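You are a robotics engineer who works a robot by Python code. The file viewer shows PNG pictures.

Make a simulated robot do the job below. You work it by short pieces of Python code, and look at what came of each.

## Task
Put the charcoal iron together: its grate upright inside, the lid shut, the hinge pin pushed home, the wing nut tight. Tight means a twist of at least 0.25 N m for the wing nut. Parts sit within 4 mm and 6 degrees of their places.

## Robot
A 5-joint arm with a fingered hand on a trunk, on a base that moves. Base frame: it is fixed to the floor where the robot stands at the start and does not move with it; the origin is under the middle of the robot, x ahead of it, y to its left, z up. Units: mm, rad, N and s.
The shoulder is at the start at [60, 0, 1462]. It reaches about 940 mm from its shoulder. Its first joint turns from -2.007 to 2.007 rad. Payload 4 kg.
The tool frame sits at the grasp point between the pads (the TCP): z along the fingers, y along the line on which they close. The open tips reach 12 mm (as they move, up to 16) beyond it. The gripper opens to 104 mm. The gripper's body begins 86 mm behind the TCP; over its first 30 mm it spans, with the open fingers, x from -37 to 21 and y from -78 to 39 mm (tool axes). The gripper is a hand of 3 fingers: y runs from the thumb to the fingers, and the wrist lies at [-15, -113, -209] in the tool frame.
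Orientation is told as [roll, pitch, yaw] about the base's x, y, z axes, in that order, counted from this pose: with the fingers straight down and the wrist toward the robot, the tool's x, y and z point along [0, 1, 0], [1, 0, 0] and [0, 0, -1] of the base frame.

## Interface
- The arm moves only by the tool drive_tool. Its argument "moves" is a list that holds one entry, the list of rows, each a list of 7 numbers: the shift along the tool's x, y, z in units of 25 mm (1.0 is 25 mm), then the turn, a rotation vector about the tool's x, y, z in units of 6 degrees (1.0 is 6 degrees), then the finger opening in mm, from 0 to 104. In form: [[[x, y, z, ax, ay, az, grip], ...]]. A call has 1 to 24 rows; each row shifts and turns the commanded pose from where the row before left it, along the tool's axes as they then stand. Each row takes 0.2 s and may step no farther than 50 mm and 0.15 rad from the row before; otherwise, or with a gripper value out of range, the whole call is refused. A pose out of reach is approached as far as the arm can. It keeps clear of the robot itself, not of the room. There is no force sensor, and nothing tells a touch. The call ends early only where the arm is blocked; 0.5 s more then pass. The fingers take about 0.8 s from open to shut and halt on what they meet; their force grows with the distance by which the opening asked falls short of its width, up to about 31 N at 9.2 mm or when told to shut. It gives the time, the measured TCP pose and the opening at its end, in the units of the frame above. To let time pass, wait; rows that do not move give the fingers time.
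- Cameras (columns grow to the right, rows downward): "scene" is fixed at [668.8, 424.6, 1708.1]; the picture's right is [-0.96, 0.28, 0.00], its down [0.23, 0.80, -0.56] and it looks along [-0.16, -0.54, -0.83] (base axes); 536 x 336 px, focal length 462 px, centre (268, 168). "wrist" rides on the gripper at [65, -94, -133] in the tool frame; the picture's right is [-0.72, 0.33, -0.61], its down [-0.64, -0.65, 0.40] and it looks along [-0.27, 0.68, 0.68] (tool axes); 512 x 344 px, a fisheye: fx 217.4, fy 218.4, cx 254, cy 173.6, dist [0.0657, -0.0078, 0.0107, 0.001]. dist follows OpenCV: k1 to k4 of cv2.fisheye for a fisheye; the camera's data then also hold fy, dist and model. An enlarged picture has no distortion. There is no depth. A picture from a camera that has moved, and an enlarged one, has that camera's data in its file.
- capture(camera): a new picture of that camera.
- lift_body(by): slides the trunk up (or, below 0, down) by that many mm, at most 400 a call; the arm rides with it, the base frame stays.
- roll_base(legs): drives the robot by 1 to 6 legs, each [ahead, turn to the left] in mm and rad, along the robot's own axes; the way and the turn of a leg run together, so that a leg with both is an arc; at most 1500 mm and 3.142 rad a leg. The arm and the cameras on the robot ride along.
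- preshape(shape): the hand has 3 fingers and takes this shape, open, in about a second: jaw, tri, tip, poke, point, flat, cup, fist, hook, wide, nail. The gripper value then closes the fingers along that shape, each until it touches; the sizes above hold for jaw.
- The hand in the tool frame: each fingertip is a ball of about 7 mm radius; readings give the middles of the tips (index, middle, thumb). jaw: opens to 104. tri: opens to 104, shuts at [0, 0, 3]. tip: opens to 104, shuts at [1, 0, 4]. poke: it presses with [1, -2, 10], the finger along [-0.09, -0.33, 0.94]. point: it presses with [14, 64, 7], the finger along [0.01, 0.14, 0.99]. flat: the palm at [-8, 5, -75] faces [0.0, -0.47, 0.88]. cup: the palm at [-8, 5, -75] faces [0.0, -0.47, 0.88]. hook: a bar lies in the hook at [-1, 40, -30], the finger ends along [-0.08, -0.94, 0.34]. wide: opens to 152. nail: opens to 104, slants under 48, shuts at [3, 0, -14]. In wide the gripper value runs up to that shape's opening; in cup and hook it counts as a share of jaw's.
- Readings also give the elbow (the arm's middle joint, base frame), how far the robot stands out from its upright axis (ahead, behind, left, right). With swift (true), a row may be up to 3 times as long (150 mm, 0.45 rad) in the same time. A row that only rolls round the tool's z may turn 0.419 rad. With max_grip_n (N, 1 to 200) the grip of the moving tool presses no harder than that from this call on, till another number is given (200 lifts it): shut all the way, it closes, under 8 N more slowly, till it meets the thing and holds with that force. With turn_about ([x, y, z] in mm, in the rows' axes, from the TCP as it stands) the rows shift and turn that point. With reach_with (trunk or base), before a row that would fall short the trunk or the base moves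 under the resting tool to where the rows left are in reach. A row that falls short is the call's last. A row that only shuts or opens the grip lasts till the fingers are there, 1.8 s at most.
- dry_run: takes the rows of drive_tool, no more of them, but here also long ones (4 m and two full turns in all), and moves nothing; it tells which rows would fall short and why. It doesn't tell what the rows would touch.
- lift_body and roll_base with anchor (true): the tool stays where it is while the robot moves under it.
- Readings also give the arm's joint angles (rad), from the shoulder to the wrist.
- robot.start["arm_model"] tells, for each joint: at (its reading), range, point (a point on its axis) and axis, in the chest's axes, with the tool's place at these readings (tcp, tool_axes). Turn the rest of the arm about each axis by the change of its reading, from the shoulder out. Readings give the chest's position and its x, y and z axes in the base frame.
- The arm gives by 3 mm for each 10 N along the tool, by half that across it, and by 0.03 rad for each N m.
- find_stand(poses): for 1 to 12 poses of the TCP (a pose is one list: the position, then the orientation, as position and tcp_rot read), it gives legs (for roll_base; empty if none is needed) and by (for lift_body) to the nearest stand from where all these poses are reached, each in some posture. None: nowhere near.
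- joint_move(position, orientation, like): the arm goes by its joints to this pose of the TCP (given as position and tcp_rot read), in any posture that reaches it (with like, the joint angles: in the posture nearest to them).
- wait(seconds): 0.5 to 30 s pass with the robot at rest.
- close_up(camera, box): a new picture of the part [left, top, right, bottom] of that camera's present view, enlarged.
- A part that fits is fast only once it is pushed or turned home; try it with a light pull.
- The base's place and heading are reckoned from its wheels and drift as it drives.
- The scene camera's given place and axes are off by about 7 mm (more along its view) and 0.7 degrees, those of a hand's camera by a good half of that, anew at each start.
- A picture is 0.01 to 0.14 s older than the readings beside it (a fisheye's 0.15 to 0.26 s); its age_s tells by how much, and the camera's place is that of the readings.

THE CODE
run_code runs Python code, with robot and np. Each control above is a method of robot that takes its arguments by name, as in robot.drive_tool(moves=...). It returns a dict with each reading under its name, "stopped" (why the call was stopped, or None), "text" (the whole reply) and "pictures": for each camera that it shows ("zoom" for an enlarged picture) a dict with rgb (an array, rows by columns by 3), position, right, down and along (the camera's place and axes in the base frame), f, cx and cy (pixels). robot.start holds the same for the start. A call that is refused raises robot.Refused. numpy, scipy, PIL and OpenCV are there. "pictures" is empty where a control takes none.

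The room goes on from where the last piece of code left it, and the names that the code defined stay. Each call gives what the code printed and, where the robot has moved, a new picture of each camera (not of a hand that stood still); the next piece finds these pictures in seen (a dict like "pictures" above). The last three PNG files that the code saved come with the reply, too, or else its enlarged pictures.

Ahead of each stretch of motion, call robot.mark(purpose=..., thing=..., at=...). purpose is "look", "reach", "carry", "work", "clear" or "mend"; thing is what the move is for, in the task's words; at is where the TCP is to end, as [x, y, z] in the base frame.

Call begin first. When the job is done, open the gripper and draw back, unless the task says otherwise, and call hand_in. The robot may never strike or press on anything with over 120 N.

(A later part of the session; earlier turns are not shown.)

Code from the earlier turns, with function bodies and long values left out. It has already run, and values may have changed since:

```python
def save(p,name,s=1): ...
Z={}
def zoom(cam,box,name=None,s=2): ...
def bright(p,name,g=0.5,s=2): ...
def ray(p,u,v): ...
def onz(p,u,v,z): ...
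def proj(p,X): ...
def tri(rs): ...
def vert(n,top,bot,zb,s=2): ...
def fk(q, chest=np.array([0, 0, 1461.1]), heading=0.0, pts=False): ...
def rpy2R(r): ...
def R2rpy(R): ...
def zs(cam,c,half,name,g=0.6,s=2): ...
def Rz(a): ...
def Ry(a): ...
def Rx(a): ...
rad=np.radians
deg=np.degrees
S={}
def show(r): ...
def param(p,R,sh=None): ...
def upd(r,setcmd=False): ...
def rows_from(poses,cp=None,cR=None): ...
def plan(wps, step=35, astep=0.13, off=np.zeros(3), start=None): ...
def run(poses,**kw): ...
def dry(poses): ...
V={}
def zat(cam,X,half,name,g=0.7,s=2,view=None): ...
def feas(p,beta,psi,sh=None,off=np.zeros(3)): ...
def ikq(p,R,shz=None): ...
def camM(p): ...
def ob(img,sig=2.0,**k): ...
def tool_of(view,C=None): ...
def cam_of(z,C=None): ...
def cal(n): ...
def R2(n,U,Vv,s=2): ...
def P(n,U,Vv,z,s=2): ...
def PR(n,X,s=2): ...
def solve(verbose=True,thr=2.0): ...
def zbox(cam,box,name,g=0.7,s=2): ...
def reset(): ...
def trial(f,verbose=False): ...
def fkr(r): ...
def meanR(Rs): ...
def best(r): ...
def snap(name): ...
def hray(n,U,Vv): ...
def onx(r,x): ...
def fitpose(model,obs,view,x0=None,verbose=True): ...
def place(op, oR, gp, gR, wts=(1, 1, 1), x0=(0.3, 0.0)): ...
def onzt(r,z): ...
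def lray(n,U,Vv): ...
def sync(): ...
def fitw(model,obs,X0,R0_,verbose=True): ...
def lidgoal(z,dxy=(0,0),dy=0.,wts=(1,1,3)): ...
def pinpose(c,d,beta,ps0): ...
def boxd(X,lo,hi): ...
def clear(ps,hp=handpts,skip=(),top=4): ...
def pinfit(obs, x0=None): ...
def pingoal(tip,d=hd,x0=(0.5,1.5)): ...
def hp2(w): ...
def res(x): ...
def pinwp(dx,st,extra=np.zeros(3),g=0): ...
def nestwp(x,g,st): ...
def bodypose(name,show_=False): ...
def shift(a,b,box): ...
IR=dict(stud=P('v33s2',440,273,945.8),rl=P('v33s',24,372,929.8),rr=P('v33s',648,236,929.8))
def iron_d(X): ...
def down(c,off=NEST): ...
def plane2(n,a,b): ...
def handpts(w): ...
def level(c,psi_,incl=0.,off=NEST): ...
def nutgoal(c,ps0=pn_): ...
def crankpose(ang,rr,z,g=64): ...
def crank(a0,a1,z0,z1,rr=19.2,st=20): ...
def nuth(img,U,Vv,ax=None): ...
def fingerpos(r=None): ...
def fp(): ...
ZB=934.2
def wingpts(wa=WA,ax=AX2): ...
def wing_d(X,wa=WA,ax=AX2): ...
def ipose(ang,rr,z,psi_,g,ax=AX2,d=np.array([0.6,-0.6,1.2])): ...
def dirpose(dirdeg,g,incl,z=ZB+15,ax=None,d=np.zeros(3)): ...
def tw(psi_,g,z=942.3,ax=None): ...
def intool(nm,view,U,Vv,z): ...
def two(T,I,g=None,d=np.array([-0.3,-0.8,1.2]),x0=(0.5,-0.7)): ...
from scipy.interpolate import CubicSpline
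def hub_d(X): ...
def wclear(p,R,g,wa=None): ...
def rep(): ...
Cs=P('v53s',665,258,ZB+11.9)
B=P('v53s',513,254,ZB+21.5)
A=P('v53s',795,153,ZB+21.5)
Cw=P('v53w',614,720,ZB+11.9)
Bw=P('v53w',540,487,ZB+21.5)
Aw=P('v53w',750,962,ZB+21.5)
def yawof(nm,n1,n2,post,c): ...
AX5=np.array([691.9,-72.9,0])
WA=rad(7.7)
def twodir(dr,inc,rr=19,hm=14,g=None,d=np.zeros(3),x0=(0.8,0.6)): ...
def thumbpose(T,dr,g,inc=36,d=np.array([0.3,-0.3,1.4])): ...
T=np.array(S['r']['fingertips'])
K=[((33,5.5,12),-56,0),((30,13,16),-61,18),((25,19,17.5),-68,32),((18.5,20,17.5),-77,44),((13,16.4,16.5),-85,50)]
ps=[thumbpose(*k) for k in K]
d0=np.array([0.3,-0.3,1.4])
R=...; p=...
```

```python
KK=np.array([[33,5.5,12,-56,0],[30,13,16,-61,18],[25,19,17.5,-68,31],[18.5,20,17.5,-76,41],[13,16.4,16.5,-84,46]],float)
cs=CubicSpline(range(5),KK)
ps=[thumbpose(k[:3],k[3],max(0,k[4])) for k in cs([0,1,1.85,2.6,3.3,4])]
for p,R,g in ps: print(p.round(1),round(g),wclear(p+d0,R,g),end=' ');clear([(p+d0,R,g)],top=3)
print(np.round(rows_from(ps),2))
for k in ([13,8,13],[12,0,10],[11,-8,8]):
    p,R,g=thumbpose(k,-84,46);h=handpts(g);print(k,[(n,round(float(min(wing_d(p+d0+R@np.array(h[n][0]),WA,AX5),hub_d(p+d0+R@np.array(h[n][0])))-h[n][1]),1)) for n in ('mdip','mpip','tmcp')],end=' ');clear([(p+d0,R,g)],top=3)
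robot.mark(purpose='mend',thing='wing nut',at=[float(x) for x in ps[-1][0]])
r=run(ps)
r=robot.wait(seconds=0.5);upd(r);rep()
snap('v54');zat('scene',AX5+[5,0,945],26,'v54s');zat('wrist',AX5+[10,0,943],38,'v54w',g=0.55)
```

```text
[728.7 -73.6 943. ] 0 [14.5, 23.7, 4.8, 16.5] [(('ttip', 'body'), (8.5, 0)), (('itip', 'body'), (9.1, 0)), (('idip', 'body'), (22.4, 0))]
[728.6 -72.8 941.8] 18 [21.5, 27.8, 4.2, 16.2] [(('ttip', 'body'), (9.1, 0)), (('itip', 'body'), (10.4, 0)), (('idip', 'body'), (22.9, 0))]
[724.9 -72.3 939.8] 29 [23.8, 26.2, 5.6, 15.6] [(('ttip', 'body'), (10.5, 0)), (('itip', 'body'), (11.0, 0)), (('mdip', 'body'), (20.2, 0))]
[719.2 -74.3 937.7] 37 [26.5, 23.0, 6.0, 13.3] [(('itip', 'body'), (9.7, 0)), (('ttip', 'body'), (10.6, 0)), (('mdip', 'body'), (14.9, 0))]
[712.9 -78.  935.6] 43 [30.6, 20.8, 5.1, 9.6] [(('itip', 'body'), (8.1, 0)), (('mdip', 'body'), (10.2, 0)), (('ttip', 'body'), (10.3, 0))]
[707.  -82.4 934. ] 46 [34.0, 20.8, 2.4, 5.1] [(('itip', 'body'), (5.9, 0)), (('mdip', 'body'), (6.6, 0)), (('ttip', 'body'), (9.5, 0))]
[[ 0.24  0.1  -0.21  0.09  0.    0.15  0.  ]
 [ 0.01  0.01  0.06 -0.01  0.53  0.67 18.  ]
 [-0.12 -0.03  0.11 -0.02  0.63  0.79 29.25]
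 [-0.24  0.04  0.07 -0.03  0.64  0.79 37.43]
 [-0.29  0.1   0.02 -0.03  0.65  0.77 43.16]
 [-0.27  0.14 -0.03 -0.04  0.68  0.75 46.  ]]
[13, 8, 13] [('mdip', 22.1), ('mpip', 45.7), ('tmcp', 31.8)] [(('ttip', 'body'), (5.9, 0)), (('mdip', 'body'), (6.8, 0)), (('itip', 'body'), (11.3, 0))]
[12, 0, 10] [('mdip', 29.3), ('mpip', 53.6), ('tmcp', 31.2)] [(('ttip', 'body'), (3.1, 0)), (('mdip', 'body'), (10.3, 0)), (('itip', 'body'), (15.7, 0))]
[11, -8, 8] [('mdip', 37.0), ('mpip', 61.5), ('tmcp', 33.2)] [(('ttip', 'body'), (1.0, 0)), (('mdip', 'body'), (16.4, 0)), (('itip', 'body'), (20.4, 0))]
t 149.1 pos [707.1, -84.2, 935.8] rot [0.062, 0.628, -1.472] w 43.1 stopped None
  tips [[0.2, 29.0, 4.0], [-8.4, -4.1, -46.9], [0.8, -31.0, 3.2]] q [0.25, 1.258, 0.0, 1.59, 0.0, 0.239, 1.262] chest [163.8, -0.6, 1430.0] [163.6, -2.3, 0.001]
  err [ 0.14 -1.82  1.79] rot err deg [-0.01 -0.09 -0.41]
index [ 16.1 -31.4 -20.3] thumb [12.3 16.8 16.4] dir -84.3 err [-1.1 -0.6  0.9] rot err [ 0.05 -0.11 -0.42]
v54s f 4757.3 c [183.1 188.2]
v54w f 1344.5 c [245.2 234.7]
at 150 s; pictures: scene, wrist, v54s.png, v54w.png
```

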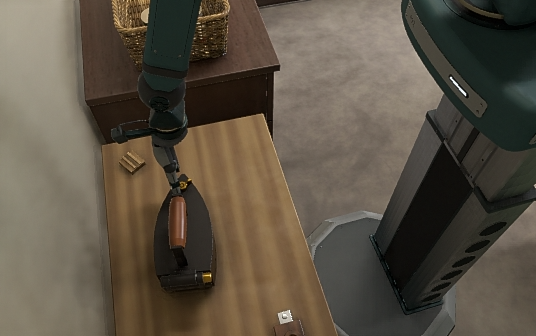

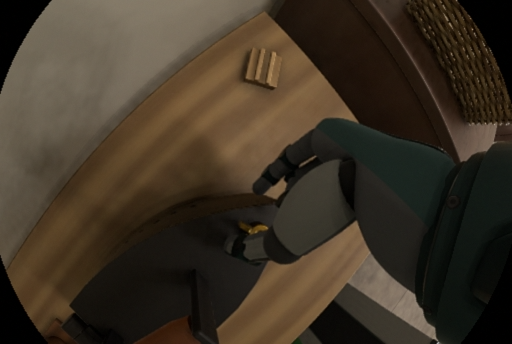

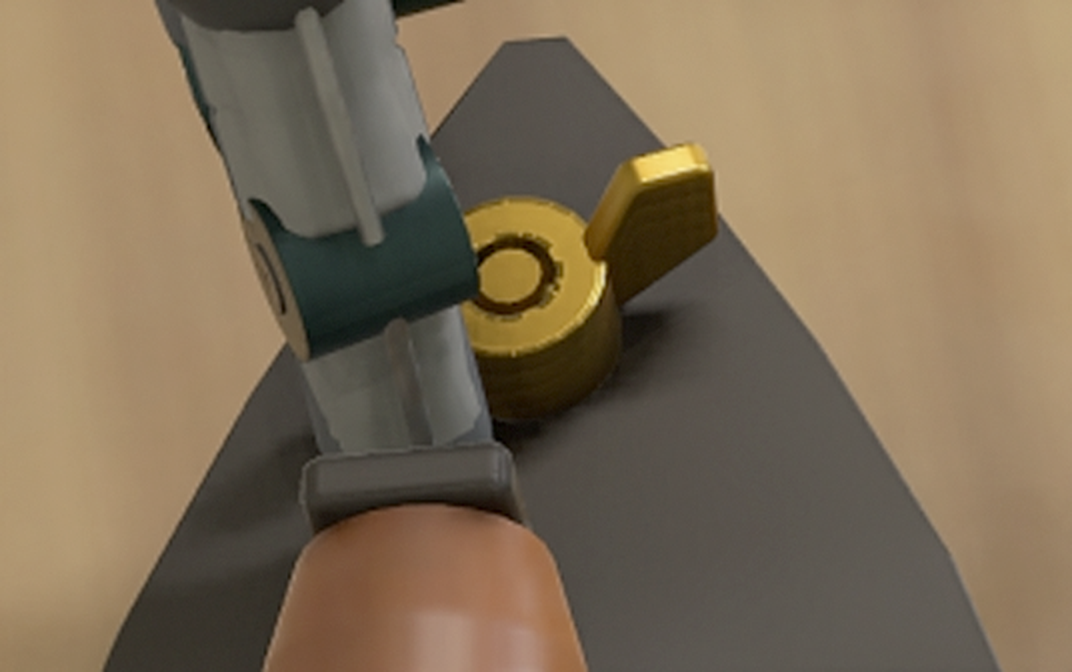

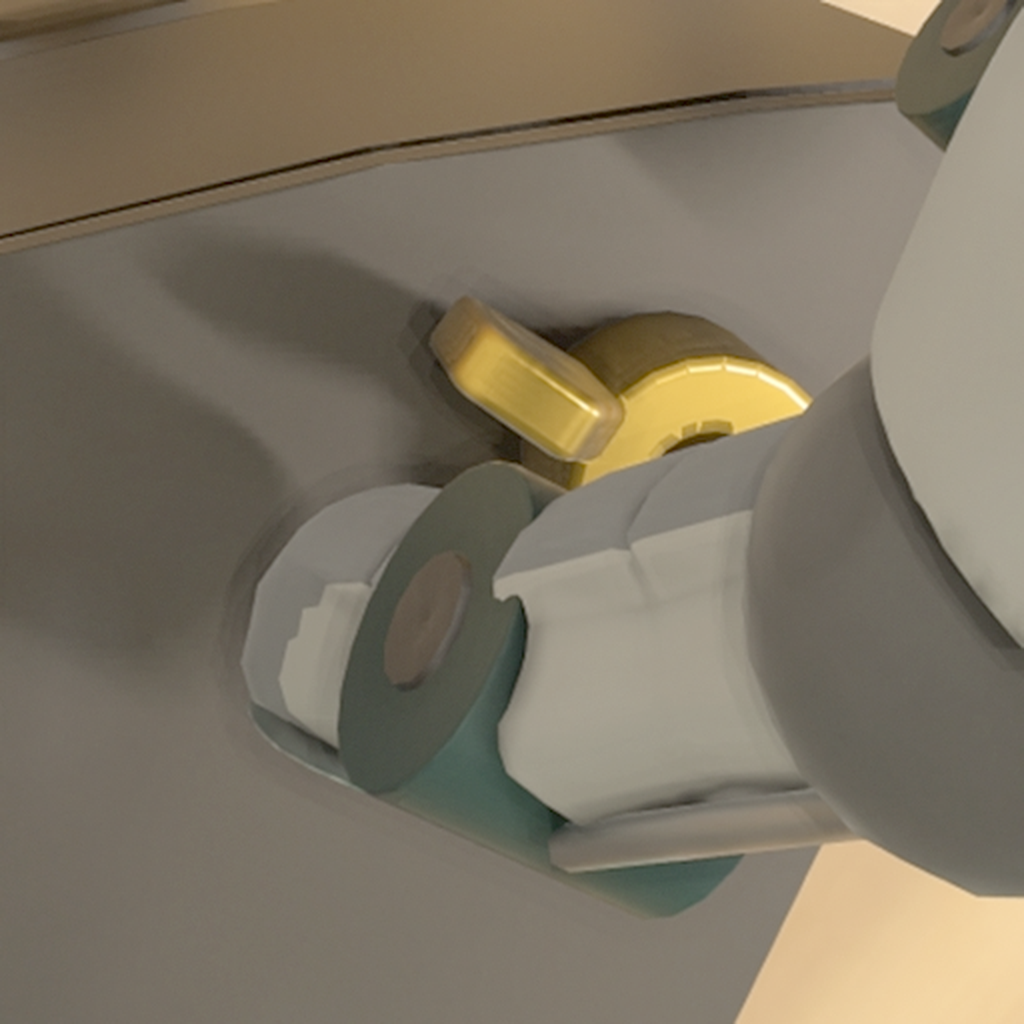

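```python
ps=[thumbpose(T_,-84,46) for T_ in ((13.3,10.5,16),(12.8,5,13.3),(12.3,-0.5,11.2),(11.8,-6,9.7),(11.3,-11,8.7))]
robot.mark(purpose='work',thing='wing nut',at=[float(x) for x in ps[-1][0]])
r=run(ps);rep()
snap('v55');zat('scene',AX5+[5,-8,945],26,'v55s');zat('wrist',AX5+[10,-8,943],38,'v55w',g=0.55)
print(S['r']['joint angles'],fkr(S['r'])[0]-S['cp'])
```

```text
t 151.0 pos [703.6, -106.9, 928.3] rot [0.053, 0.626, -1.469] w 55.2 stopped None
  tips [[-0.3, 29.7, 4.4], [-8.4, -4.1, -46.9], [0.7, -41.2, 3.1]] q [0.298, 1.288, 0.0, 1.546, 0.0, 0.264, 1.204] chest [162.8, 1.6, 1432.0] [163.6, -2.3, 0.003]
  err [-1.69  2.88  2.08] rot err deg [-0.12 -0.14 -0.26]
index [ 14.  -55.6 -26.5] thumb [ 9.2  0.8 16.2] dir -84.3 err [-1.5  2.6  2.5] rot err [-0.03 -0.06 -0.3 ]
v55s f 4757.3 c [182.3 184.9]
v55w f 1281.3 c [233.2 248.9]
[0.298, 1.288, 0.0, 1.546, 0.0, 0.264, 1.204] [-1.269  2.401  2.863]
at 152 s; pictures: scene, wrist, v55s.png, v55w.png
```

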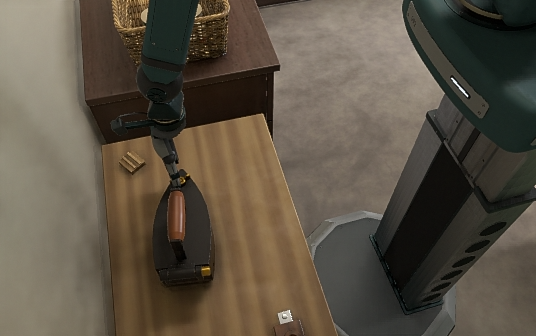

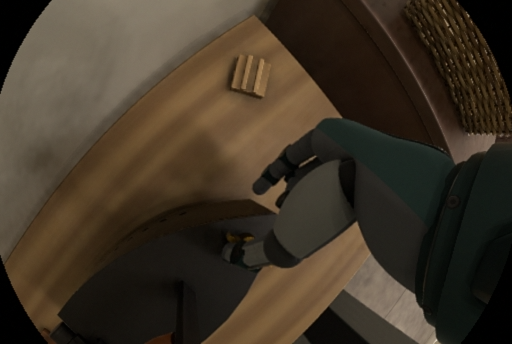

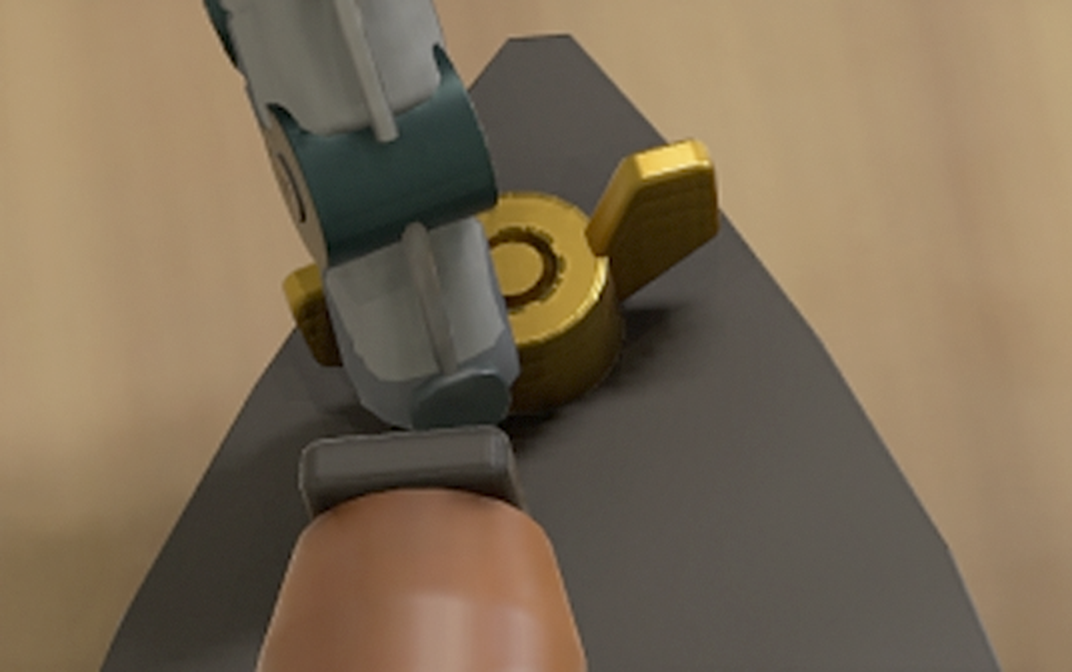

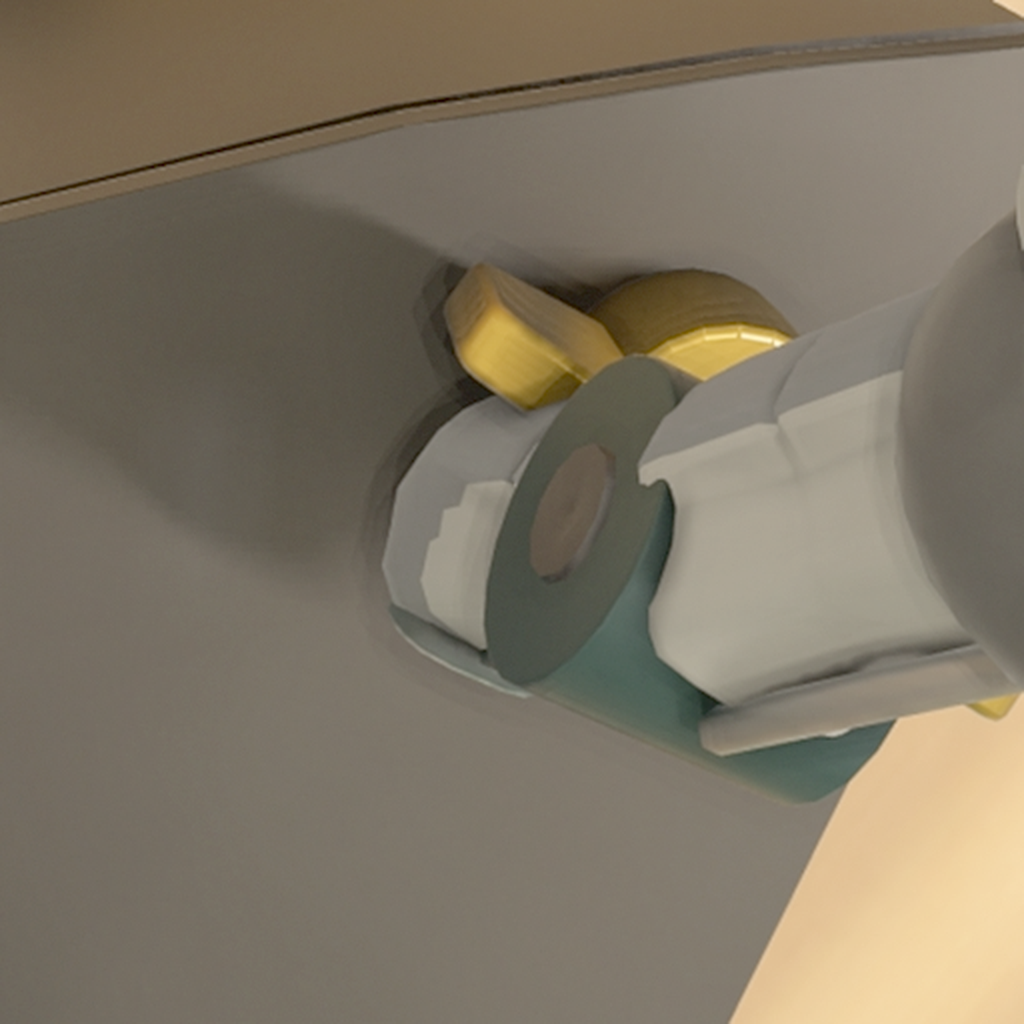

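```python
Cs=P('v55s',514,267,ZB+11.9);A=P('v55s',645,166,ZB+21.5);print(Cs,'wing',deg(np.arctan2(*(Cs-A)[[1,0]])))
C4=P('v54s',512,275,ZB+11.9);A4=P('v54s',642,170,ZB+21.5);print(C4,'wing',deg(np.arctan2(*(C4-A4)[[1,0]])))
yawof('v55s',(510,39),(570,35),(405,450),(514,267))
AXold=AX5.copy();AX5=np.array([Cs[0]+0.2,Cs[1]+0.1,0]);WA=rad(7.0)
IR['stud']=np.array([AX5[0],AX5[1],IR['stud'][2]]);IR['yaw']=rad(-10)
def jawpts(w):
    h=handpts(w);h.update(itip=((6,w/2+7,3.7),7),idip=((7,w/2+12,-12),9),ipip=((8,w/2+19,-36),10),mtip=((-11,w/2+7,4),7),mdip=((-11,w/2+12,-12),9),mpip=((-11,w/2+19,-36),10));return h
def shifted(pose,v,g):
    p,R,_=pose;return (p+R@np.array(v,float),R,g)
cur=(S['cp'].copy(),S['cR'],46)
G=thumbpose((12.6,14.8,16.0),-68,31)   # pre-contact pose
a=shifted(cur,[0,-15,0],46)
mid=thumbpose((16,16,24),-79,46);mid2=thumbpose((17,14,34),-73,52);top=shifted(G,[0,0,-32],60)
ps=[a,mid,mid2,top]
for p,R,g in ps: print(p.round(1),g,wclear(p+d0,R,g),end=' ');clear([(p+d0,R,g)],top=3)
print(np.round(rows_from(ps),2))
print('open jaw',end=' ');clear([(top[0],top[1],104)],jawpts)
print('G',wclear(G[0]+d0,G[1],31),end=' ');clear([(G[0]+d0,G[1],31)],jawpts)
O=AX5+[0,0,ZB];n=np.array([np.cos(rad(-41)),np.sin(rad(-41)),0]);u=G[1][:,1]
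for k in ('itip','mtip'):
    X=G[0]+d0+G[1]@np.array(jawpts(31)[k][0])-O;lam=(n@X-27.8)/(n@u);print(k,X.round(1),lam.round(1),(X-lam*u).round(1))
X=Rz(-WA)@(G[0]+d0+G[1]@np.array([0,-23,3])-O);w=Rz(-WA)@u;lam=(X[1]-9)/-w[1];print('thumb',X.round(1),lam.round(1),(X+lam*w).round(1))
Ed=np.array([P('v54s',u_,v_,ZB)-[C4[0],C4[1],ZB] for u_,v_ in ((503,44),(433,133),(287,343),(243,410),(140,600))]);print(Ed.round(1),Ed@n)
```

```text
[691.036 -81.612 946.1  ] wing 5.001281003366131
[691.249 -72.797 946.1  ] wing 6.931101934351428
v55s nose [ 684.1 -115.4  934.2] post [ 701.3  -22.1 1011. ] hub [691.  -81.6 946.1] yaw nose-post -10.4
[704.  -97.7 935. ] 46 [38.3, 25.8, -2.6, 0.1] [(('itip', 'body'), (8.6, 0)), (('mdip', 'body'), (9.0, 0)), (('ttip', 'body'), (10.5, 0))]
[711.6 -91.1 941.5] 46 [31.7, 24.6, 5.0, 10.5] [(('itip', 'body'), (11.4, 0)), (('mdip', 'body'), (16.5, 0)), (('ttip', 'body'), (17.0, 0))]
[716.  -94.8 949.8] 52 [35.5, 33.5, 9.1, 18.0] [(('itip', 'body'), (20.4, 0)), (('ttip', 'body'), (27.0, 0)), (('mdip', 'body'), (28.0, 0))]
[ 717.  -103.   963.8] 60 [44.2, 44.2, 21.8, 31.6] [(('itip', 'body'), (31.0, 0)), (('ttip', 'postF'), (38.8, 0)), (('tip_', 'postF'), (41.5, 0))]
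[[-0.   -0.6  -0.    0.    0.    0.   46.  ]
 [ 0.33 -0.34 -0.06  0.03 -0.55 -0.67 46.  ]
 [ 0.16 -0.05 -0.36  0.03 -0.69 -0.81 52.  ]
 [-0.04 -0.06 -0.65  0.02 -0.54 -0.67 60.  ]]
open jaw [(('ttip', 'postF'), (23.7, 0)), (('tip_', 'postF'), (26.7, 0)), (('ttip', 'handle'), (29.7, 0)), (('tip_', 'handle'), (32.2, 0))]
G [22.0, 16.5, 0.9, 3.5] [(('mtip', 'body'), (-1.3, 0)), (('itip', 'body'), (6.6, 0)), (('mdip', 'body'), (8.0, 0)), (('ttip', 'body'), (9.3, 0))]
itip [ 31.6 -16.7 -10.9] 9.8 [28.7 -9.4 -5.2]
mtip [ 15.7 -22.7 -11.6] -1.5 [ 16.1 -23.8 -12.5]
thumb [14.1 13.2 16.2] 5.4 [15.2  9.  13. ]
[[ -3.6 -34.4   0. ]
 [  4.8 -26.1   0. ]
 [ 22.4  -6.3   0. ]
 [ 27.7  -0.1   0. ]
 [ 40.4  17.9   0. ]] [19.878 20.742 21.075 20.957 18.769]
at 152 s; pictures: none, as the robot has not moved
```

```python
WA=rad(6.0)
GG=41
G=thumbpose((12.0,16.3,17.0),-65,GG)
u=G[1][:,1]
for k in ('itip','mtip'):
    X=G[0]+d0+G[1]@np.array(jawpts(GG)[k][0])-O;lam=(n@X-27.8)/(n@u);print(k,X.round(1),lam.round(1),(X-lam*u).round(1))
X=Rz(-WA)@(G[0]+d0+G[1]@np.array([0,-GG/2-7.5,3])-O);w=Rz(-WA)@u;lam=(X[1]-9)/-w[1];print('thumb',X.round(1),lam.round(1),(X+lam*w).round(1))
top=shifted(G,[0,0,-30],62);mid=thumbpose((15,17,23),-78,48);mid2=thumbpose((17,16,33),-71.5,54)
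ps=[a,mid,mid2,top];print(np.round(rows_from(ps),2));clear([(top[0],top[1],104)],jawpts)
dn=[shifted(G,[0,0,-30*(1-t)],104+(GG-104)*t2) for t,t2 in ((0.2,0.35),(0.5,0.68),(0.8,0.9),(1,1))]
for p,R,g in dn: print(round(g),wclear(p+d0,R,g),end=' ');clear([(p+d0,R,g)],jawpts,top=3)
robot.mark(purpose='clear',thing='wing nut',at=[float(x) for x in top[0]])
r=run(ps)
robot.mark(purpose='reach',thing='wing nut',at=[float(x) for x in G[0]])
r=robot.preshape(shape='jaw');upd(r);show(r);S['g']=104
print('cmd vs measured',(S['p']-S['cp']).round(1))
snap('v56');zat('scene',AX5+[5,0,945],26,'v56s')
```

```text
itip [ 36.  -21.5 -15.8] 18.3 [29.8 -8.1 -5.1]
mtip [ 20.5 -28.3 -16.4] 8.4 [ 17.6 -22.1 -11.5]
thumb [13.4 15.  17.2] 7.9 [15.5  9.  12.6]
[[-0.   -0.6  -0.    0.    0.    0.   46.  ]
 [ 0.32 -0.31  0.    0.04 -0.67 -0.81 48.  ]
 [ 0.22 -0.08 -0.34  0.03 -0.73 -0.88 54.  ]
 [-0.01  0.05 -0.63  0.03 -0.7  -0.88 62.  ]]
[(('ttip', 'postF'), (24.9, 0)), (('tip_', 'postF'), (27.2, 0)), (('ttip', 'handle'), (30.9, 0)), (('tip_', 'handle'), (33.0, 0))]
82 [53.1, 51.7, 23.5, 30.9] [(('ttip', 'postF'), (29.5, 0)), (('tip_', 'postF'), (31.5, 0)), (('mtip', 'body'), (33.1, 0))]
61 [40.7, 38.7, 10.9, 17.8] [(('mtip', 'body'), (20.7, 0)), (('itip', 'body'), (28.4, 0)), (('ttip', 'body'), (28.4, 0))]
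47 [32.7, 28.6, 4.6, 8.2] [(('mtip', 'body'), (10.9, 0)), (('ttip', 'body'), (17.0, 0)), (('itip', 'body'), (18.6, 0))]
41 [29.9, 23.2, 2.9, 4.6] [(('mtip', 'body'), (5.7, 0)), (('ttip', 'body'), (10.3, 0)), (('itip', 'body'), (13.1, 0))]
t 152.8 pos [720.2, -104.9, 961.1] rot [0.028, 0.625, -1.142] w 56.2 stopped None
  tips [[-0.7, 38.1, 4.6], [-8.4, -4.1, -46.9], [0.0, -33.5, 2.6]] q [0.279, 1.237, 0.0, 1.494, 0.0, 0.38, 0.88] chest [163.7, -1.1, 1430.3] [163.6, -2.3, 0.001]
  err [ 0.51 -1.57  0.85] rot err deg [-0.13 -0.18 -0.51]
t 153.8 pos [720.2, -103.7, 962.0] rot [0.028, 0.625, -1.142] w 93.5 stopped None
  tips [[5.4, 57.5, 3.4], [-10.6, 54.3, 5.0], [0.7, -59.3, 2.1]] q [0.278, 1.237, 0.0, 1.492, 0.0, 0.379, 0.881] chest [163.7, -1.1, 1430.3] [163.6, -2.3, 0.001]
  err [ 0.51 -0.37  1.75] rot err deg [-0.13 -0.18 -0.51]
cmd vs measured [ 0.5 -0.4  1.7]
v56s f 4757.3 c [182.6 184.5]
at 154 s; pictures: scene, wrist, v56s.png
```

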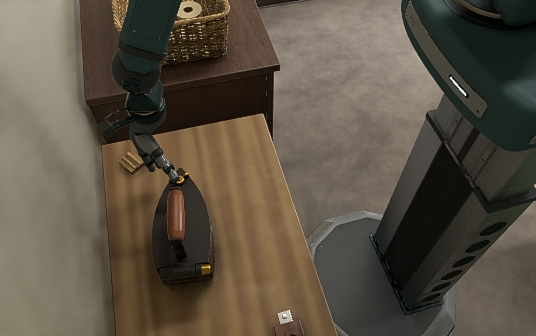

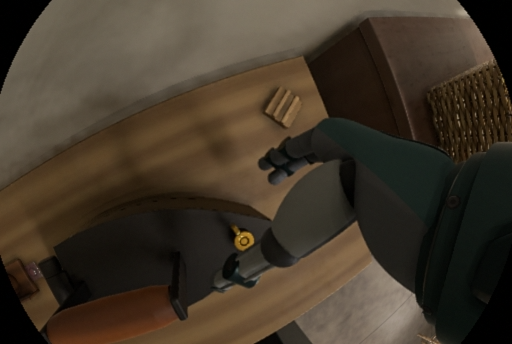

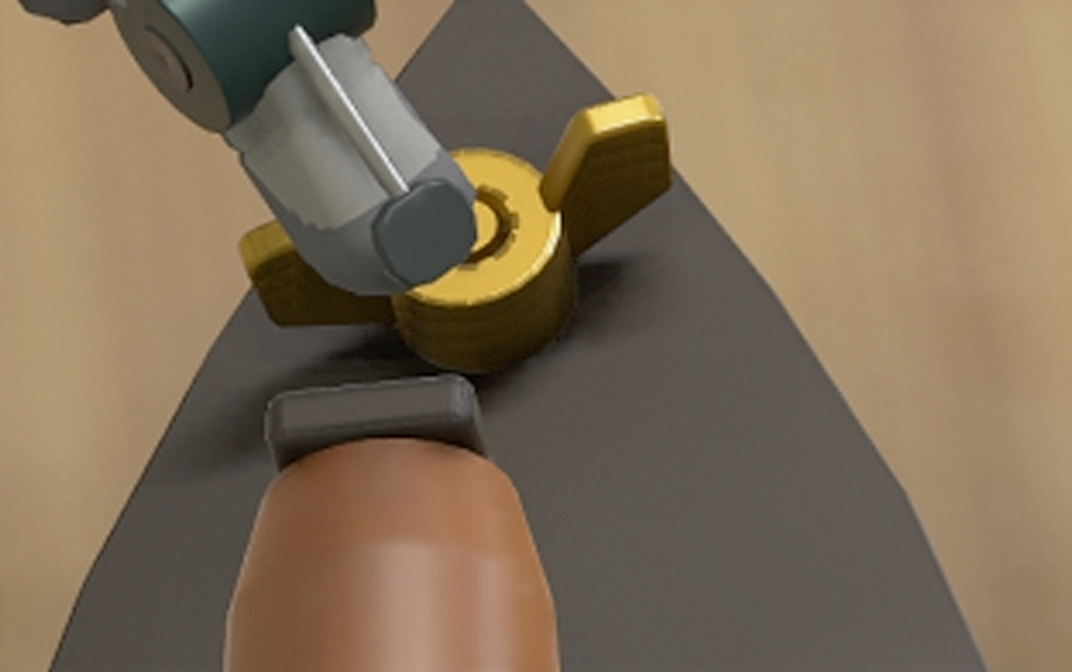

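```python
Cs=P('v56s',466,227,ZB+11.9);A=P('v56s',596,124,ZB+21.5);print(Cs,'wing',deg(np.arctan2(*(Cs-A)[[1,0]])))
Ao=P('v56s',650,102,ZB+20.4);Bo=P('v56s',247,246,ZB+20.4);print((Ao+Bo)/2,deg(np.arctan2(*(Bo-Ao)[[1,0]])))
Ao=P('v53s',845,134,ZB+20.4);Bo=P('v53s',443,281,ZB+20.4);print((Ao+Bo)/2,deg(np.arctan2(*(Bo-Ao)[[1,0]])))
zat('wrist',np.r_[Cs[:2],943],34,'v56w',g=0.55)
```

```text
[693.877 -88.122 946.1  ] wing 5.95910216409249
[693.994 -88.705 954.6  ] 7.793294324745481
[692.076 -73.424 954.6  ] 8.083945430792935
v56w f 1461.1 c [239.1 245.5]
at 156 s; pictures: v56w.png
```

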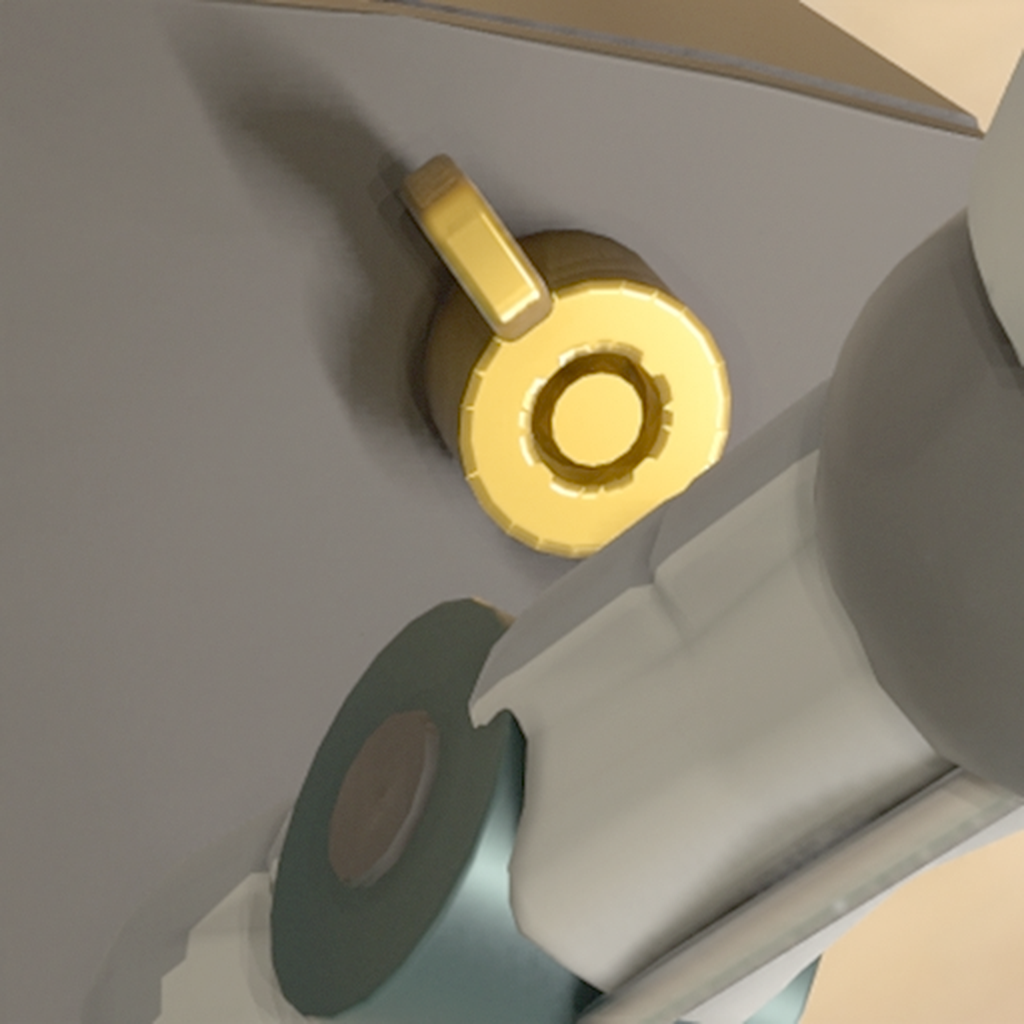

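```python
Cw=P('v56w',597,420,ZB+11.9);print(Cw)
AX5=np.array([(Cs[0]+Cw[0])/2,(Cs[1]+Cw[1])/2,0]);WA=rad(7.3);O=AX5+[0,0,ZB]
IR['stud']=np.array([AX5[0],AX5[1],IR['stud'][2]]);IR['yaw']=rad(-9.5)
G=thumbpose((11.7,16.5,17.0),-65,GG)
dv=G[1].T@(G[0]-S['cp']);print(dv)
dn=[shifted(G,-dv*(1-t),104+(GG-104)*t2) for t,t2 in ((0.2,0.35),(0.5,0.68),(0.8,0.9),(1,1))]
for p,R,g in dn: print(round(g),wclear(p+d0,R,g),end=' ');clear([(p+d0,R,g)],jawpts,top=3)
robot.mark(purpose='reach',thing='wing nut',at=[float(x) for x in G[0]])
r=run(dn)
r=robot.wait(seconds=0.5);upd(r);show(r);rep()
snap('v57');zat('scene',AX5+[5,0,945],26,'v57s');zat('wrist',AX5+[10,-8,940],42,'v57w',g=0.55)
```

```text
[694.524 -88.091 946.1  ]
[-0.166  5.6   25.925]
82 [48.0, 46.1, 26.5, 32.3] [(('ttip', 'postF'), (24.7, 0)), (('tip_', 'postF'), (26.7, 0)), (('mtip', 'body'), (27.7, 0))]
61 [37.7, 35.1, 13.3, 18.7] [(('mtip', 'body'), (17.2, 0)), (('itip', 'body'), (24.9, 0)), (('mdip', 'body'), (27.2, 0))]
47 [31.7, 27.0, 5.7, 8.7] [(('mtip', 'body'), (9.3, 0)), (('ttip', 'body'), (17.0, 0)), (('itip', 'body'), (17.1, 0))]
41 [29.9, 22.8, 2.9, 4.6] [(('mtip', 'body'), (5.2, 0)), (('ttip', 'body'), (10.3, 0)), (('itip', 'body'), (12.8, 0))]
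t 157.2 pos [715.4, -94.4, 937.3] rot [0.031, 0.628, -1.142] w 43.4 stopped None
  tips [[5.9, 28.0, 4.2], [-11.1, 27.8, 3.5], [0.2, -29.2, 2.4]] q [0.262, 1.293, 0.0, 1.471, 0.0, 0.347, 0.897] chest [163.7, -1.1, 1430.3] [163.6, -2.3, 0.001]
  err [-0.21 -0.98  1.31] rot err deg [ 0.1  -0.25 -0.63]
t 157.7 pos [715.4, -94.4, 937.4] rot [0.031, 0.628, -1.142] w 37.7 stopped None
  tips [[6.0, 26.6, 3.6], [-11.1, 26.8, 3.8], [-0.8, -27.0, 3.4]] q [0.262, 1.292, 0.0, 1.471, 0.0, 0.346, 0.897] chest [163.7, -1.1, 1430.3] [163.6, -2.3, 0.001]
  err [-0.21 -0.98  1.41] rot err deg [ 0.1  -0.25 -0.63]
index [ 35.1 -21.1 -15.6] thumb [10.8 15.5 15.8] dir -65.4 err [-0.  -0.6  1. ] rot err [ 0.03 -0.3  -0.59]
v57s f 4757.3 c [180.5 182.1]
v57w f 1230.2 c [258.  228.9]
at 158 s; pictures: scene, wrist, v57s.png, v57w.png
```

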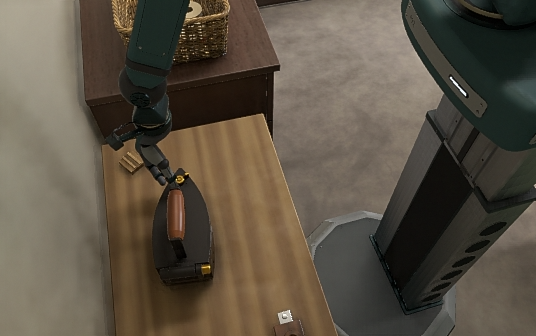

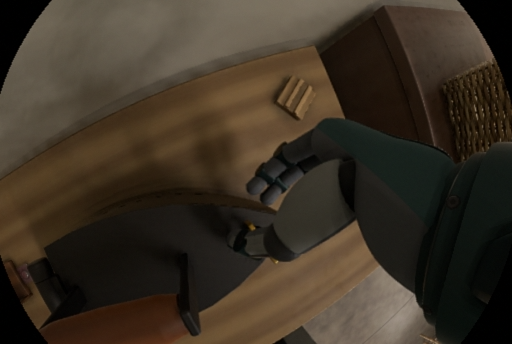

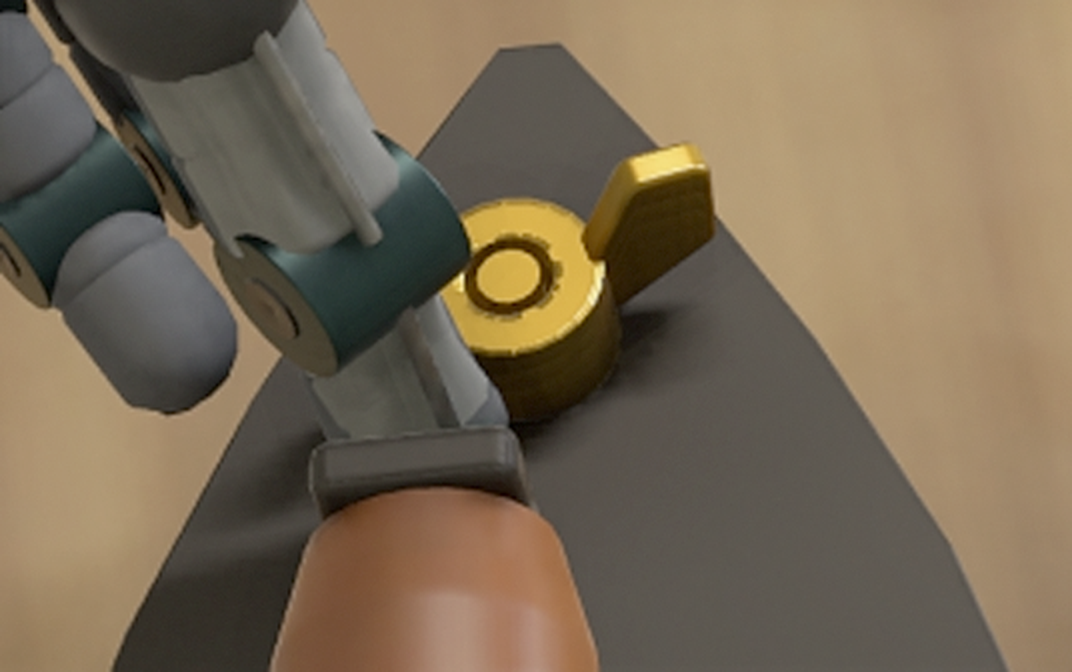

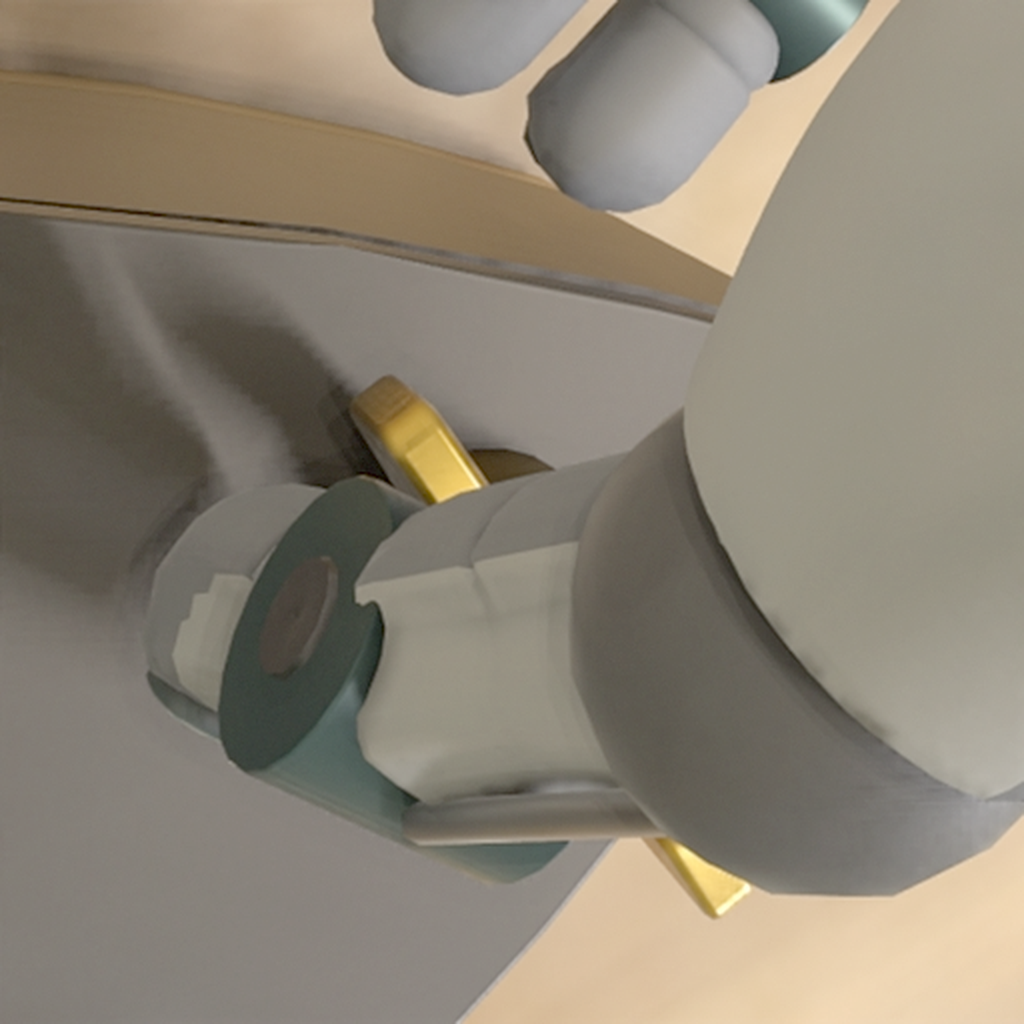

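```python
robot.mark(purpose='work',thing='wing nut',at=[float(x) for x in S['cp']])
cur=(S['cp'].copy(),S['cR'],0)
ps=[shifted(cur,[0.3*i,0,0],0) for i in (1,2,3,4)]
r=run(ps,max_grip_n=200)
z1=robot.close_up(camera='scene',box=[154.5,165.8,206.5,198.4])['pictures']['zoom']
z2=robot.close_up(camera='wrist',box=[216,187,300,271])['pictures']['zoom']
rep()
V['v58']=dict(p=best(r)[0],R=best(r)[1],cp=S['cp'].copy(),cR=S['cR'].copy(),r={k:v for k,v in r.items() if k!='pictures'})
for z,nm,cam in ((z1,'v58s','scene'),(z2,'v58w','wrist')):
    z['view']='v58';z['cam']=cam;Z[nm]=z;bright(z,nm,0.6,2)
```

```text
t 163.9 pos [716.1, -93.6, 937.2] rot [0.023, 0.631, -1.143] w 5.5 stopped None
  tips [[6.1, 0.4, 2.7], [-10.8, 10.0, 2.8], [1.5, -11.2, 1.8]] q [0.262, 1.293, 0.0, 1.463, 0.0, 0.361, 0.895] chest [163.8, -1.1, 1430.3] [163.6, -2.3, 0.001]
  err [-0.6  -0.67  1.18] rot err deg [ 0.1   0.15 -0.42]
index [27.  -1.9  0.8] thumb [19.1  4.3  8.3] dir -65.5 err [-0.6 -0.7  1.3] rot err [ 0.09  0.13 -0.42]
at 164 s; pictures: scene, wrist, v58s.png, v58w.png
```

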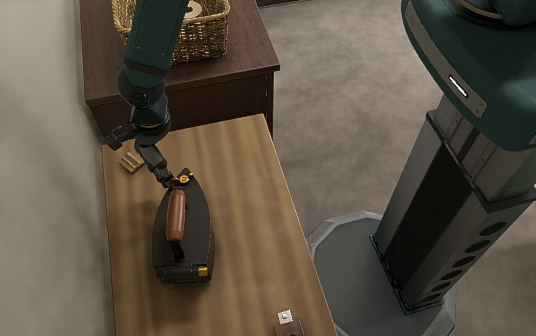

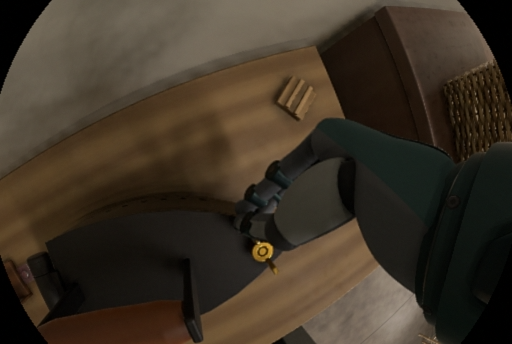

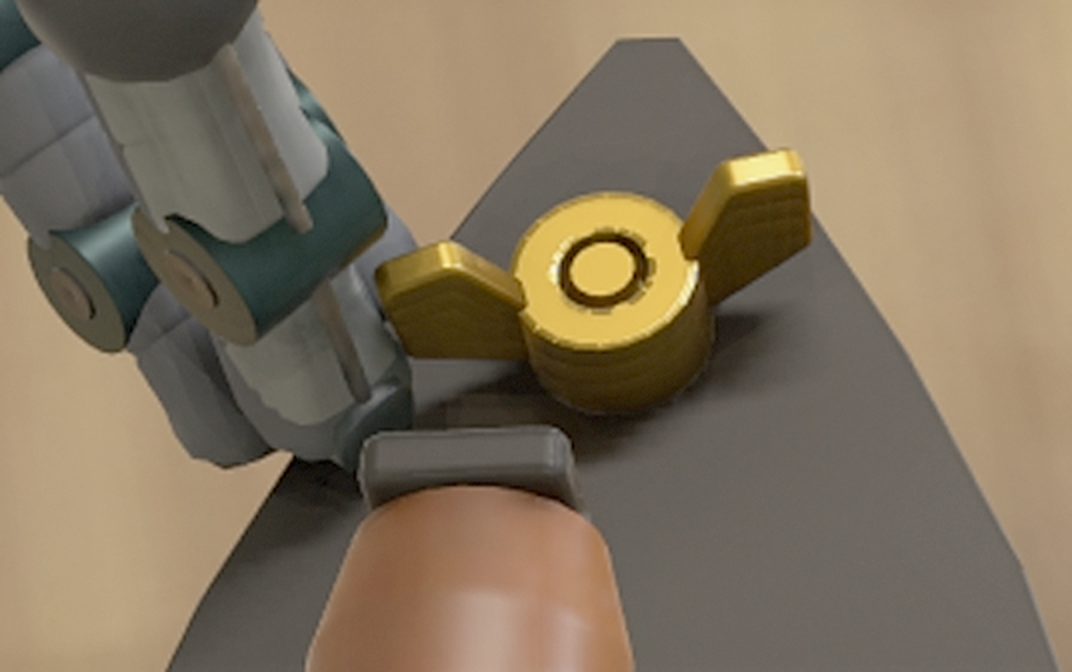

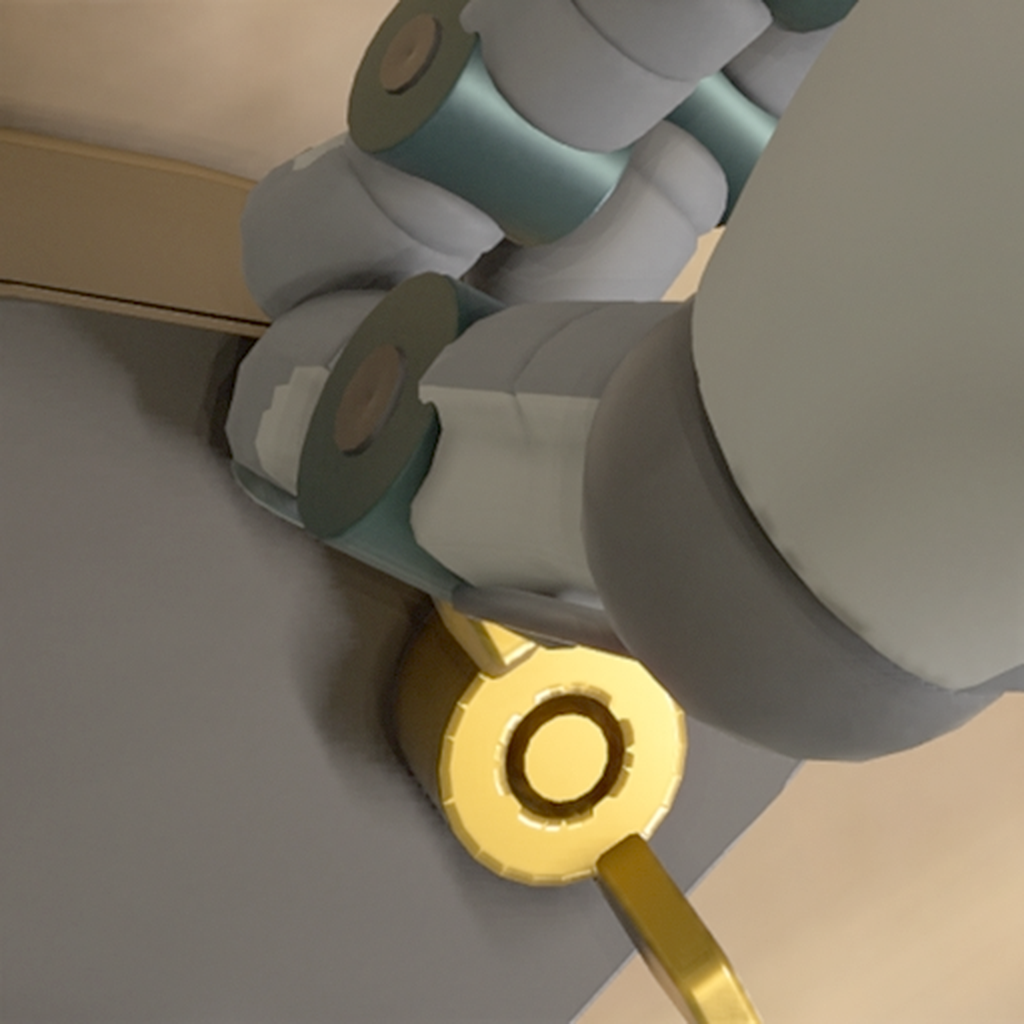

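```python
def relang(nm,ao,bo,n1,n2,post,c):
    Ao=P(nm,*ao,ZB+20.4);Bo=P(nm,*bo,ZB+20.4);w=deg(np.arctan2(*(Bo-Ao)[[1,0]]))
    N=(P(nm,*n1,ZB)+P(nm,*n2,ZB))/2;Pp=P(nm,*post,1011);y=deg(np.arctan2(*(Pp-N)[[1,0]]))-90
    print(nm,'hub',P(nm,*c,ZB+11.9).round(1),'wing %.1f yaw %.1f rel %.1f'%(w,y,w-y))
relang('v58s',(790,157),(385,278),(617,41),(680,39),(467,450),(604,269))
relang('v53s',(845,134),(443,281),(658,27),(720,21),(563,446),(665,258))
relang('v47s',(722,163),(304,433),(500,87),(575,76),(466,560),(540,357))
yawof('v57s',(500,49),(560,44),(415,453),(509,276))
zat('scene',[700,85,925],22,'v58p',view='v57')
zat('scene',[700,5,930],90,'v58i',view='v57')
```

```text
v58s hub [685.  -86.4 946.1] wing 4.0 yaw -13.3 rel 17.4
v53s hub [691.6 -73.  946.1] wing 8.1 yaw -10.0 rel 18.0
v47s hub [697.7 -80.5 946.1] wing 23.7 yaw -5.8 rel 29.5
v57s nose [ 687.5 -122.3  934.2] post [ 702.5  -28.2 1011. ] hub [693.9 -88.2 946.1] yaw nose-post -9.0
v58p f 5619.2 c [198.7 266.7]
v58i f 1373.7 c [190.  226.8]
at 164 s; pictures: v58p.png, v58i.png
```

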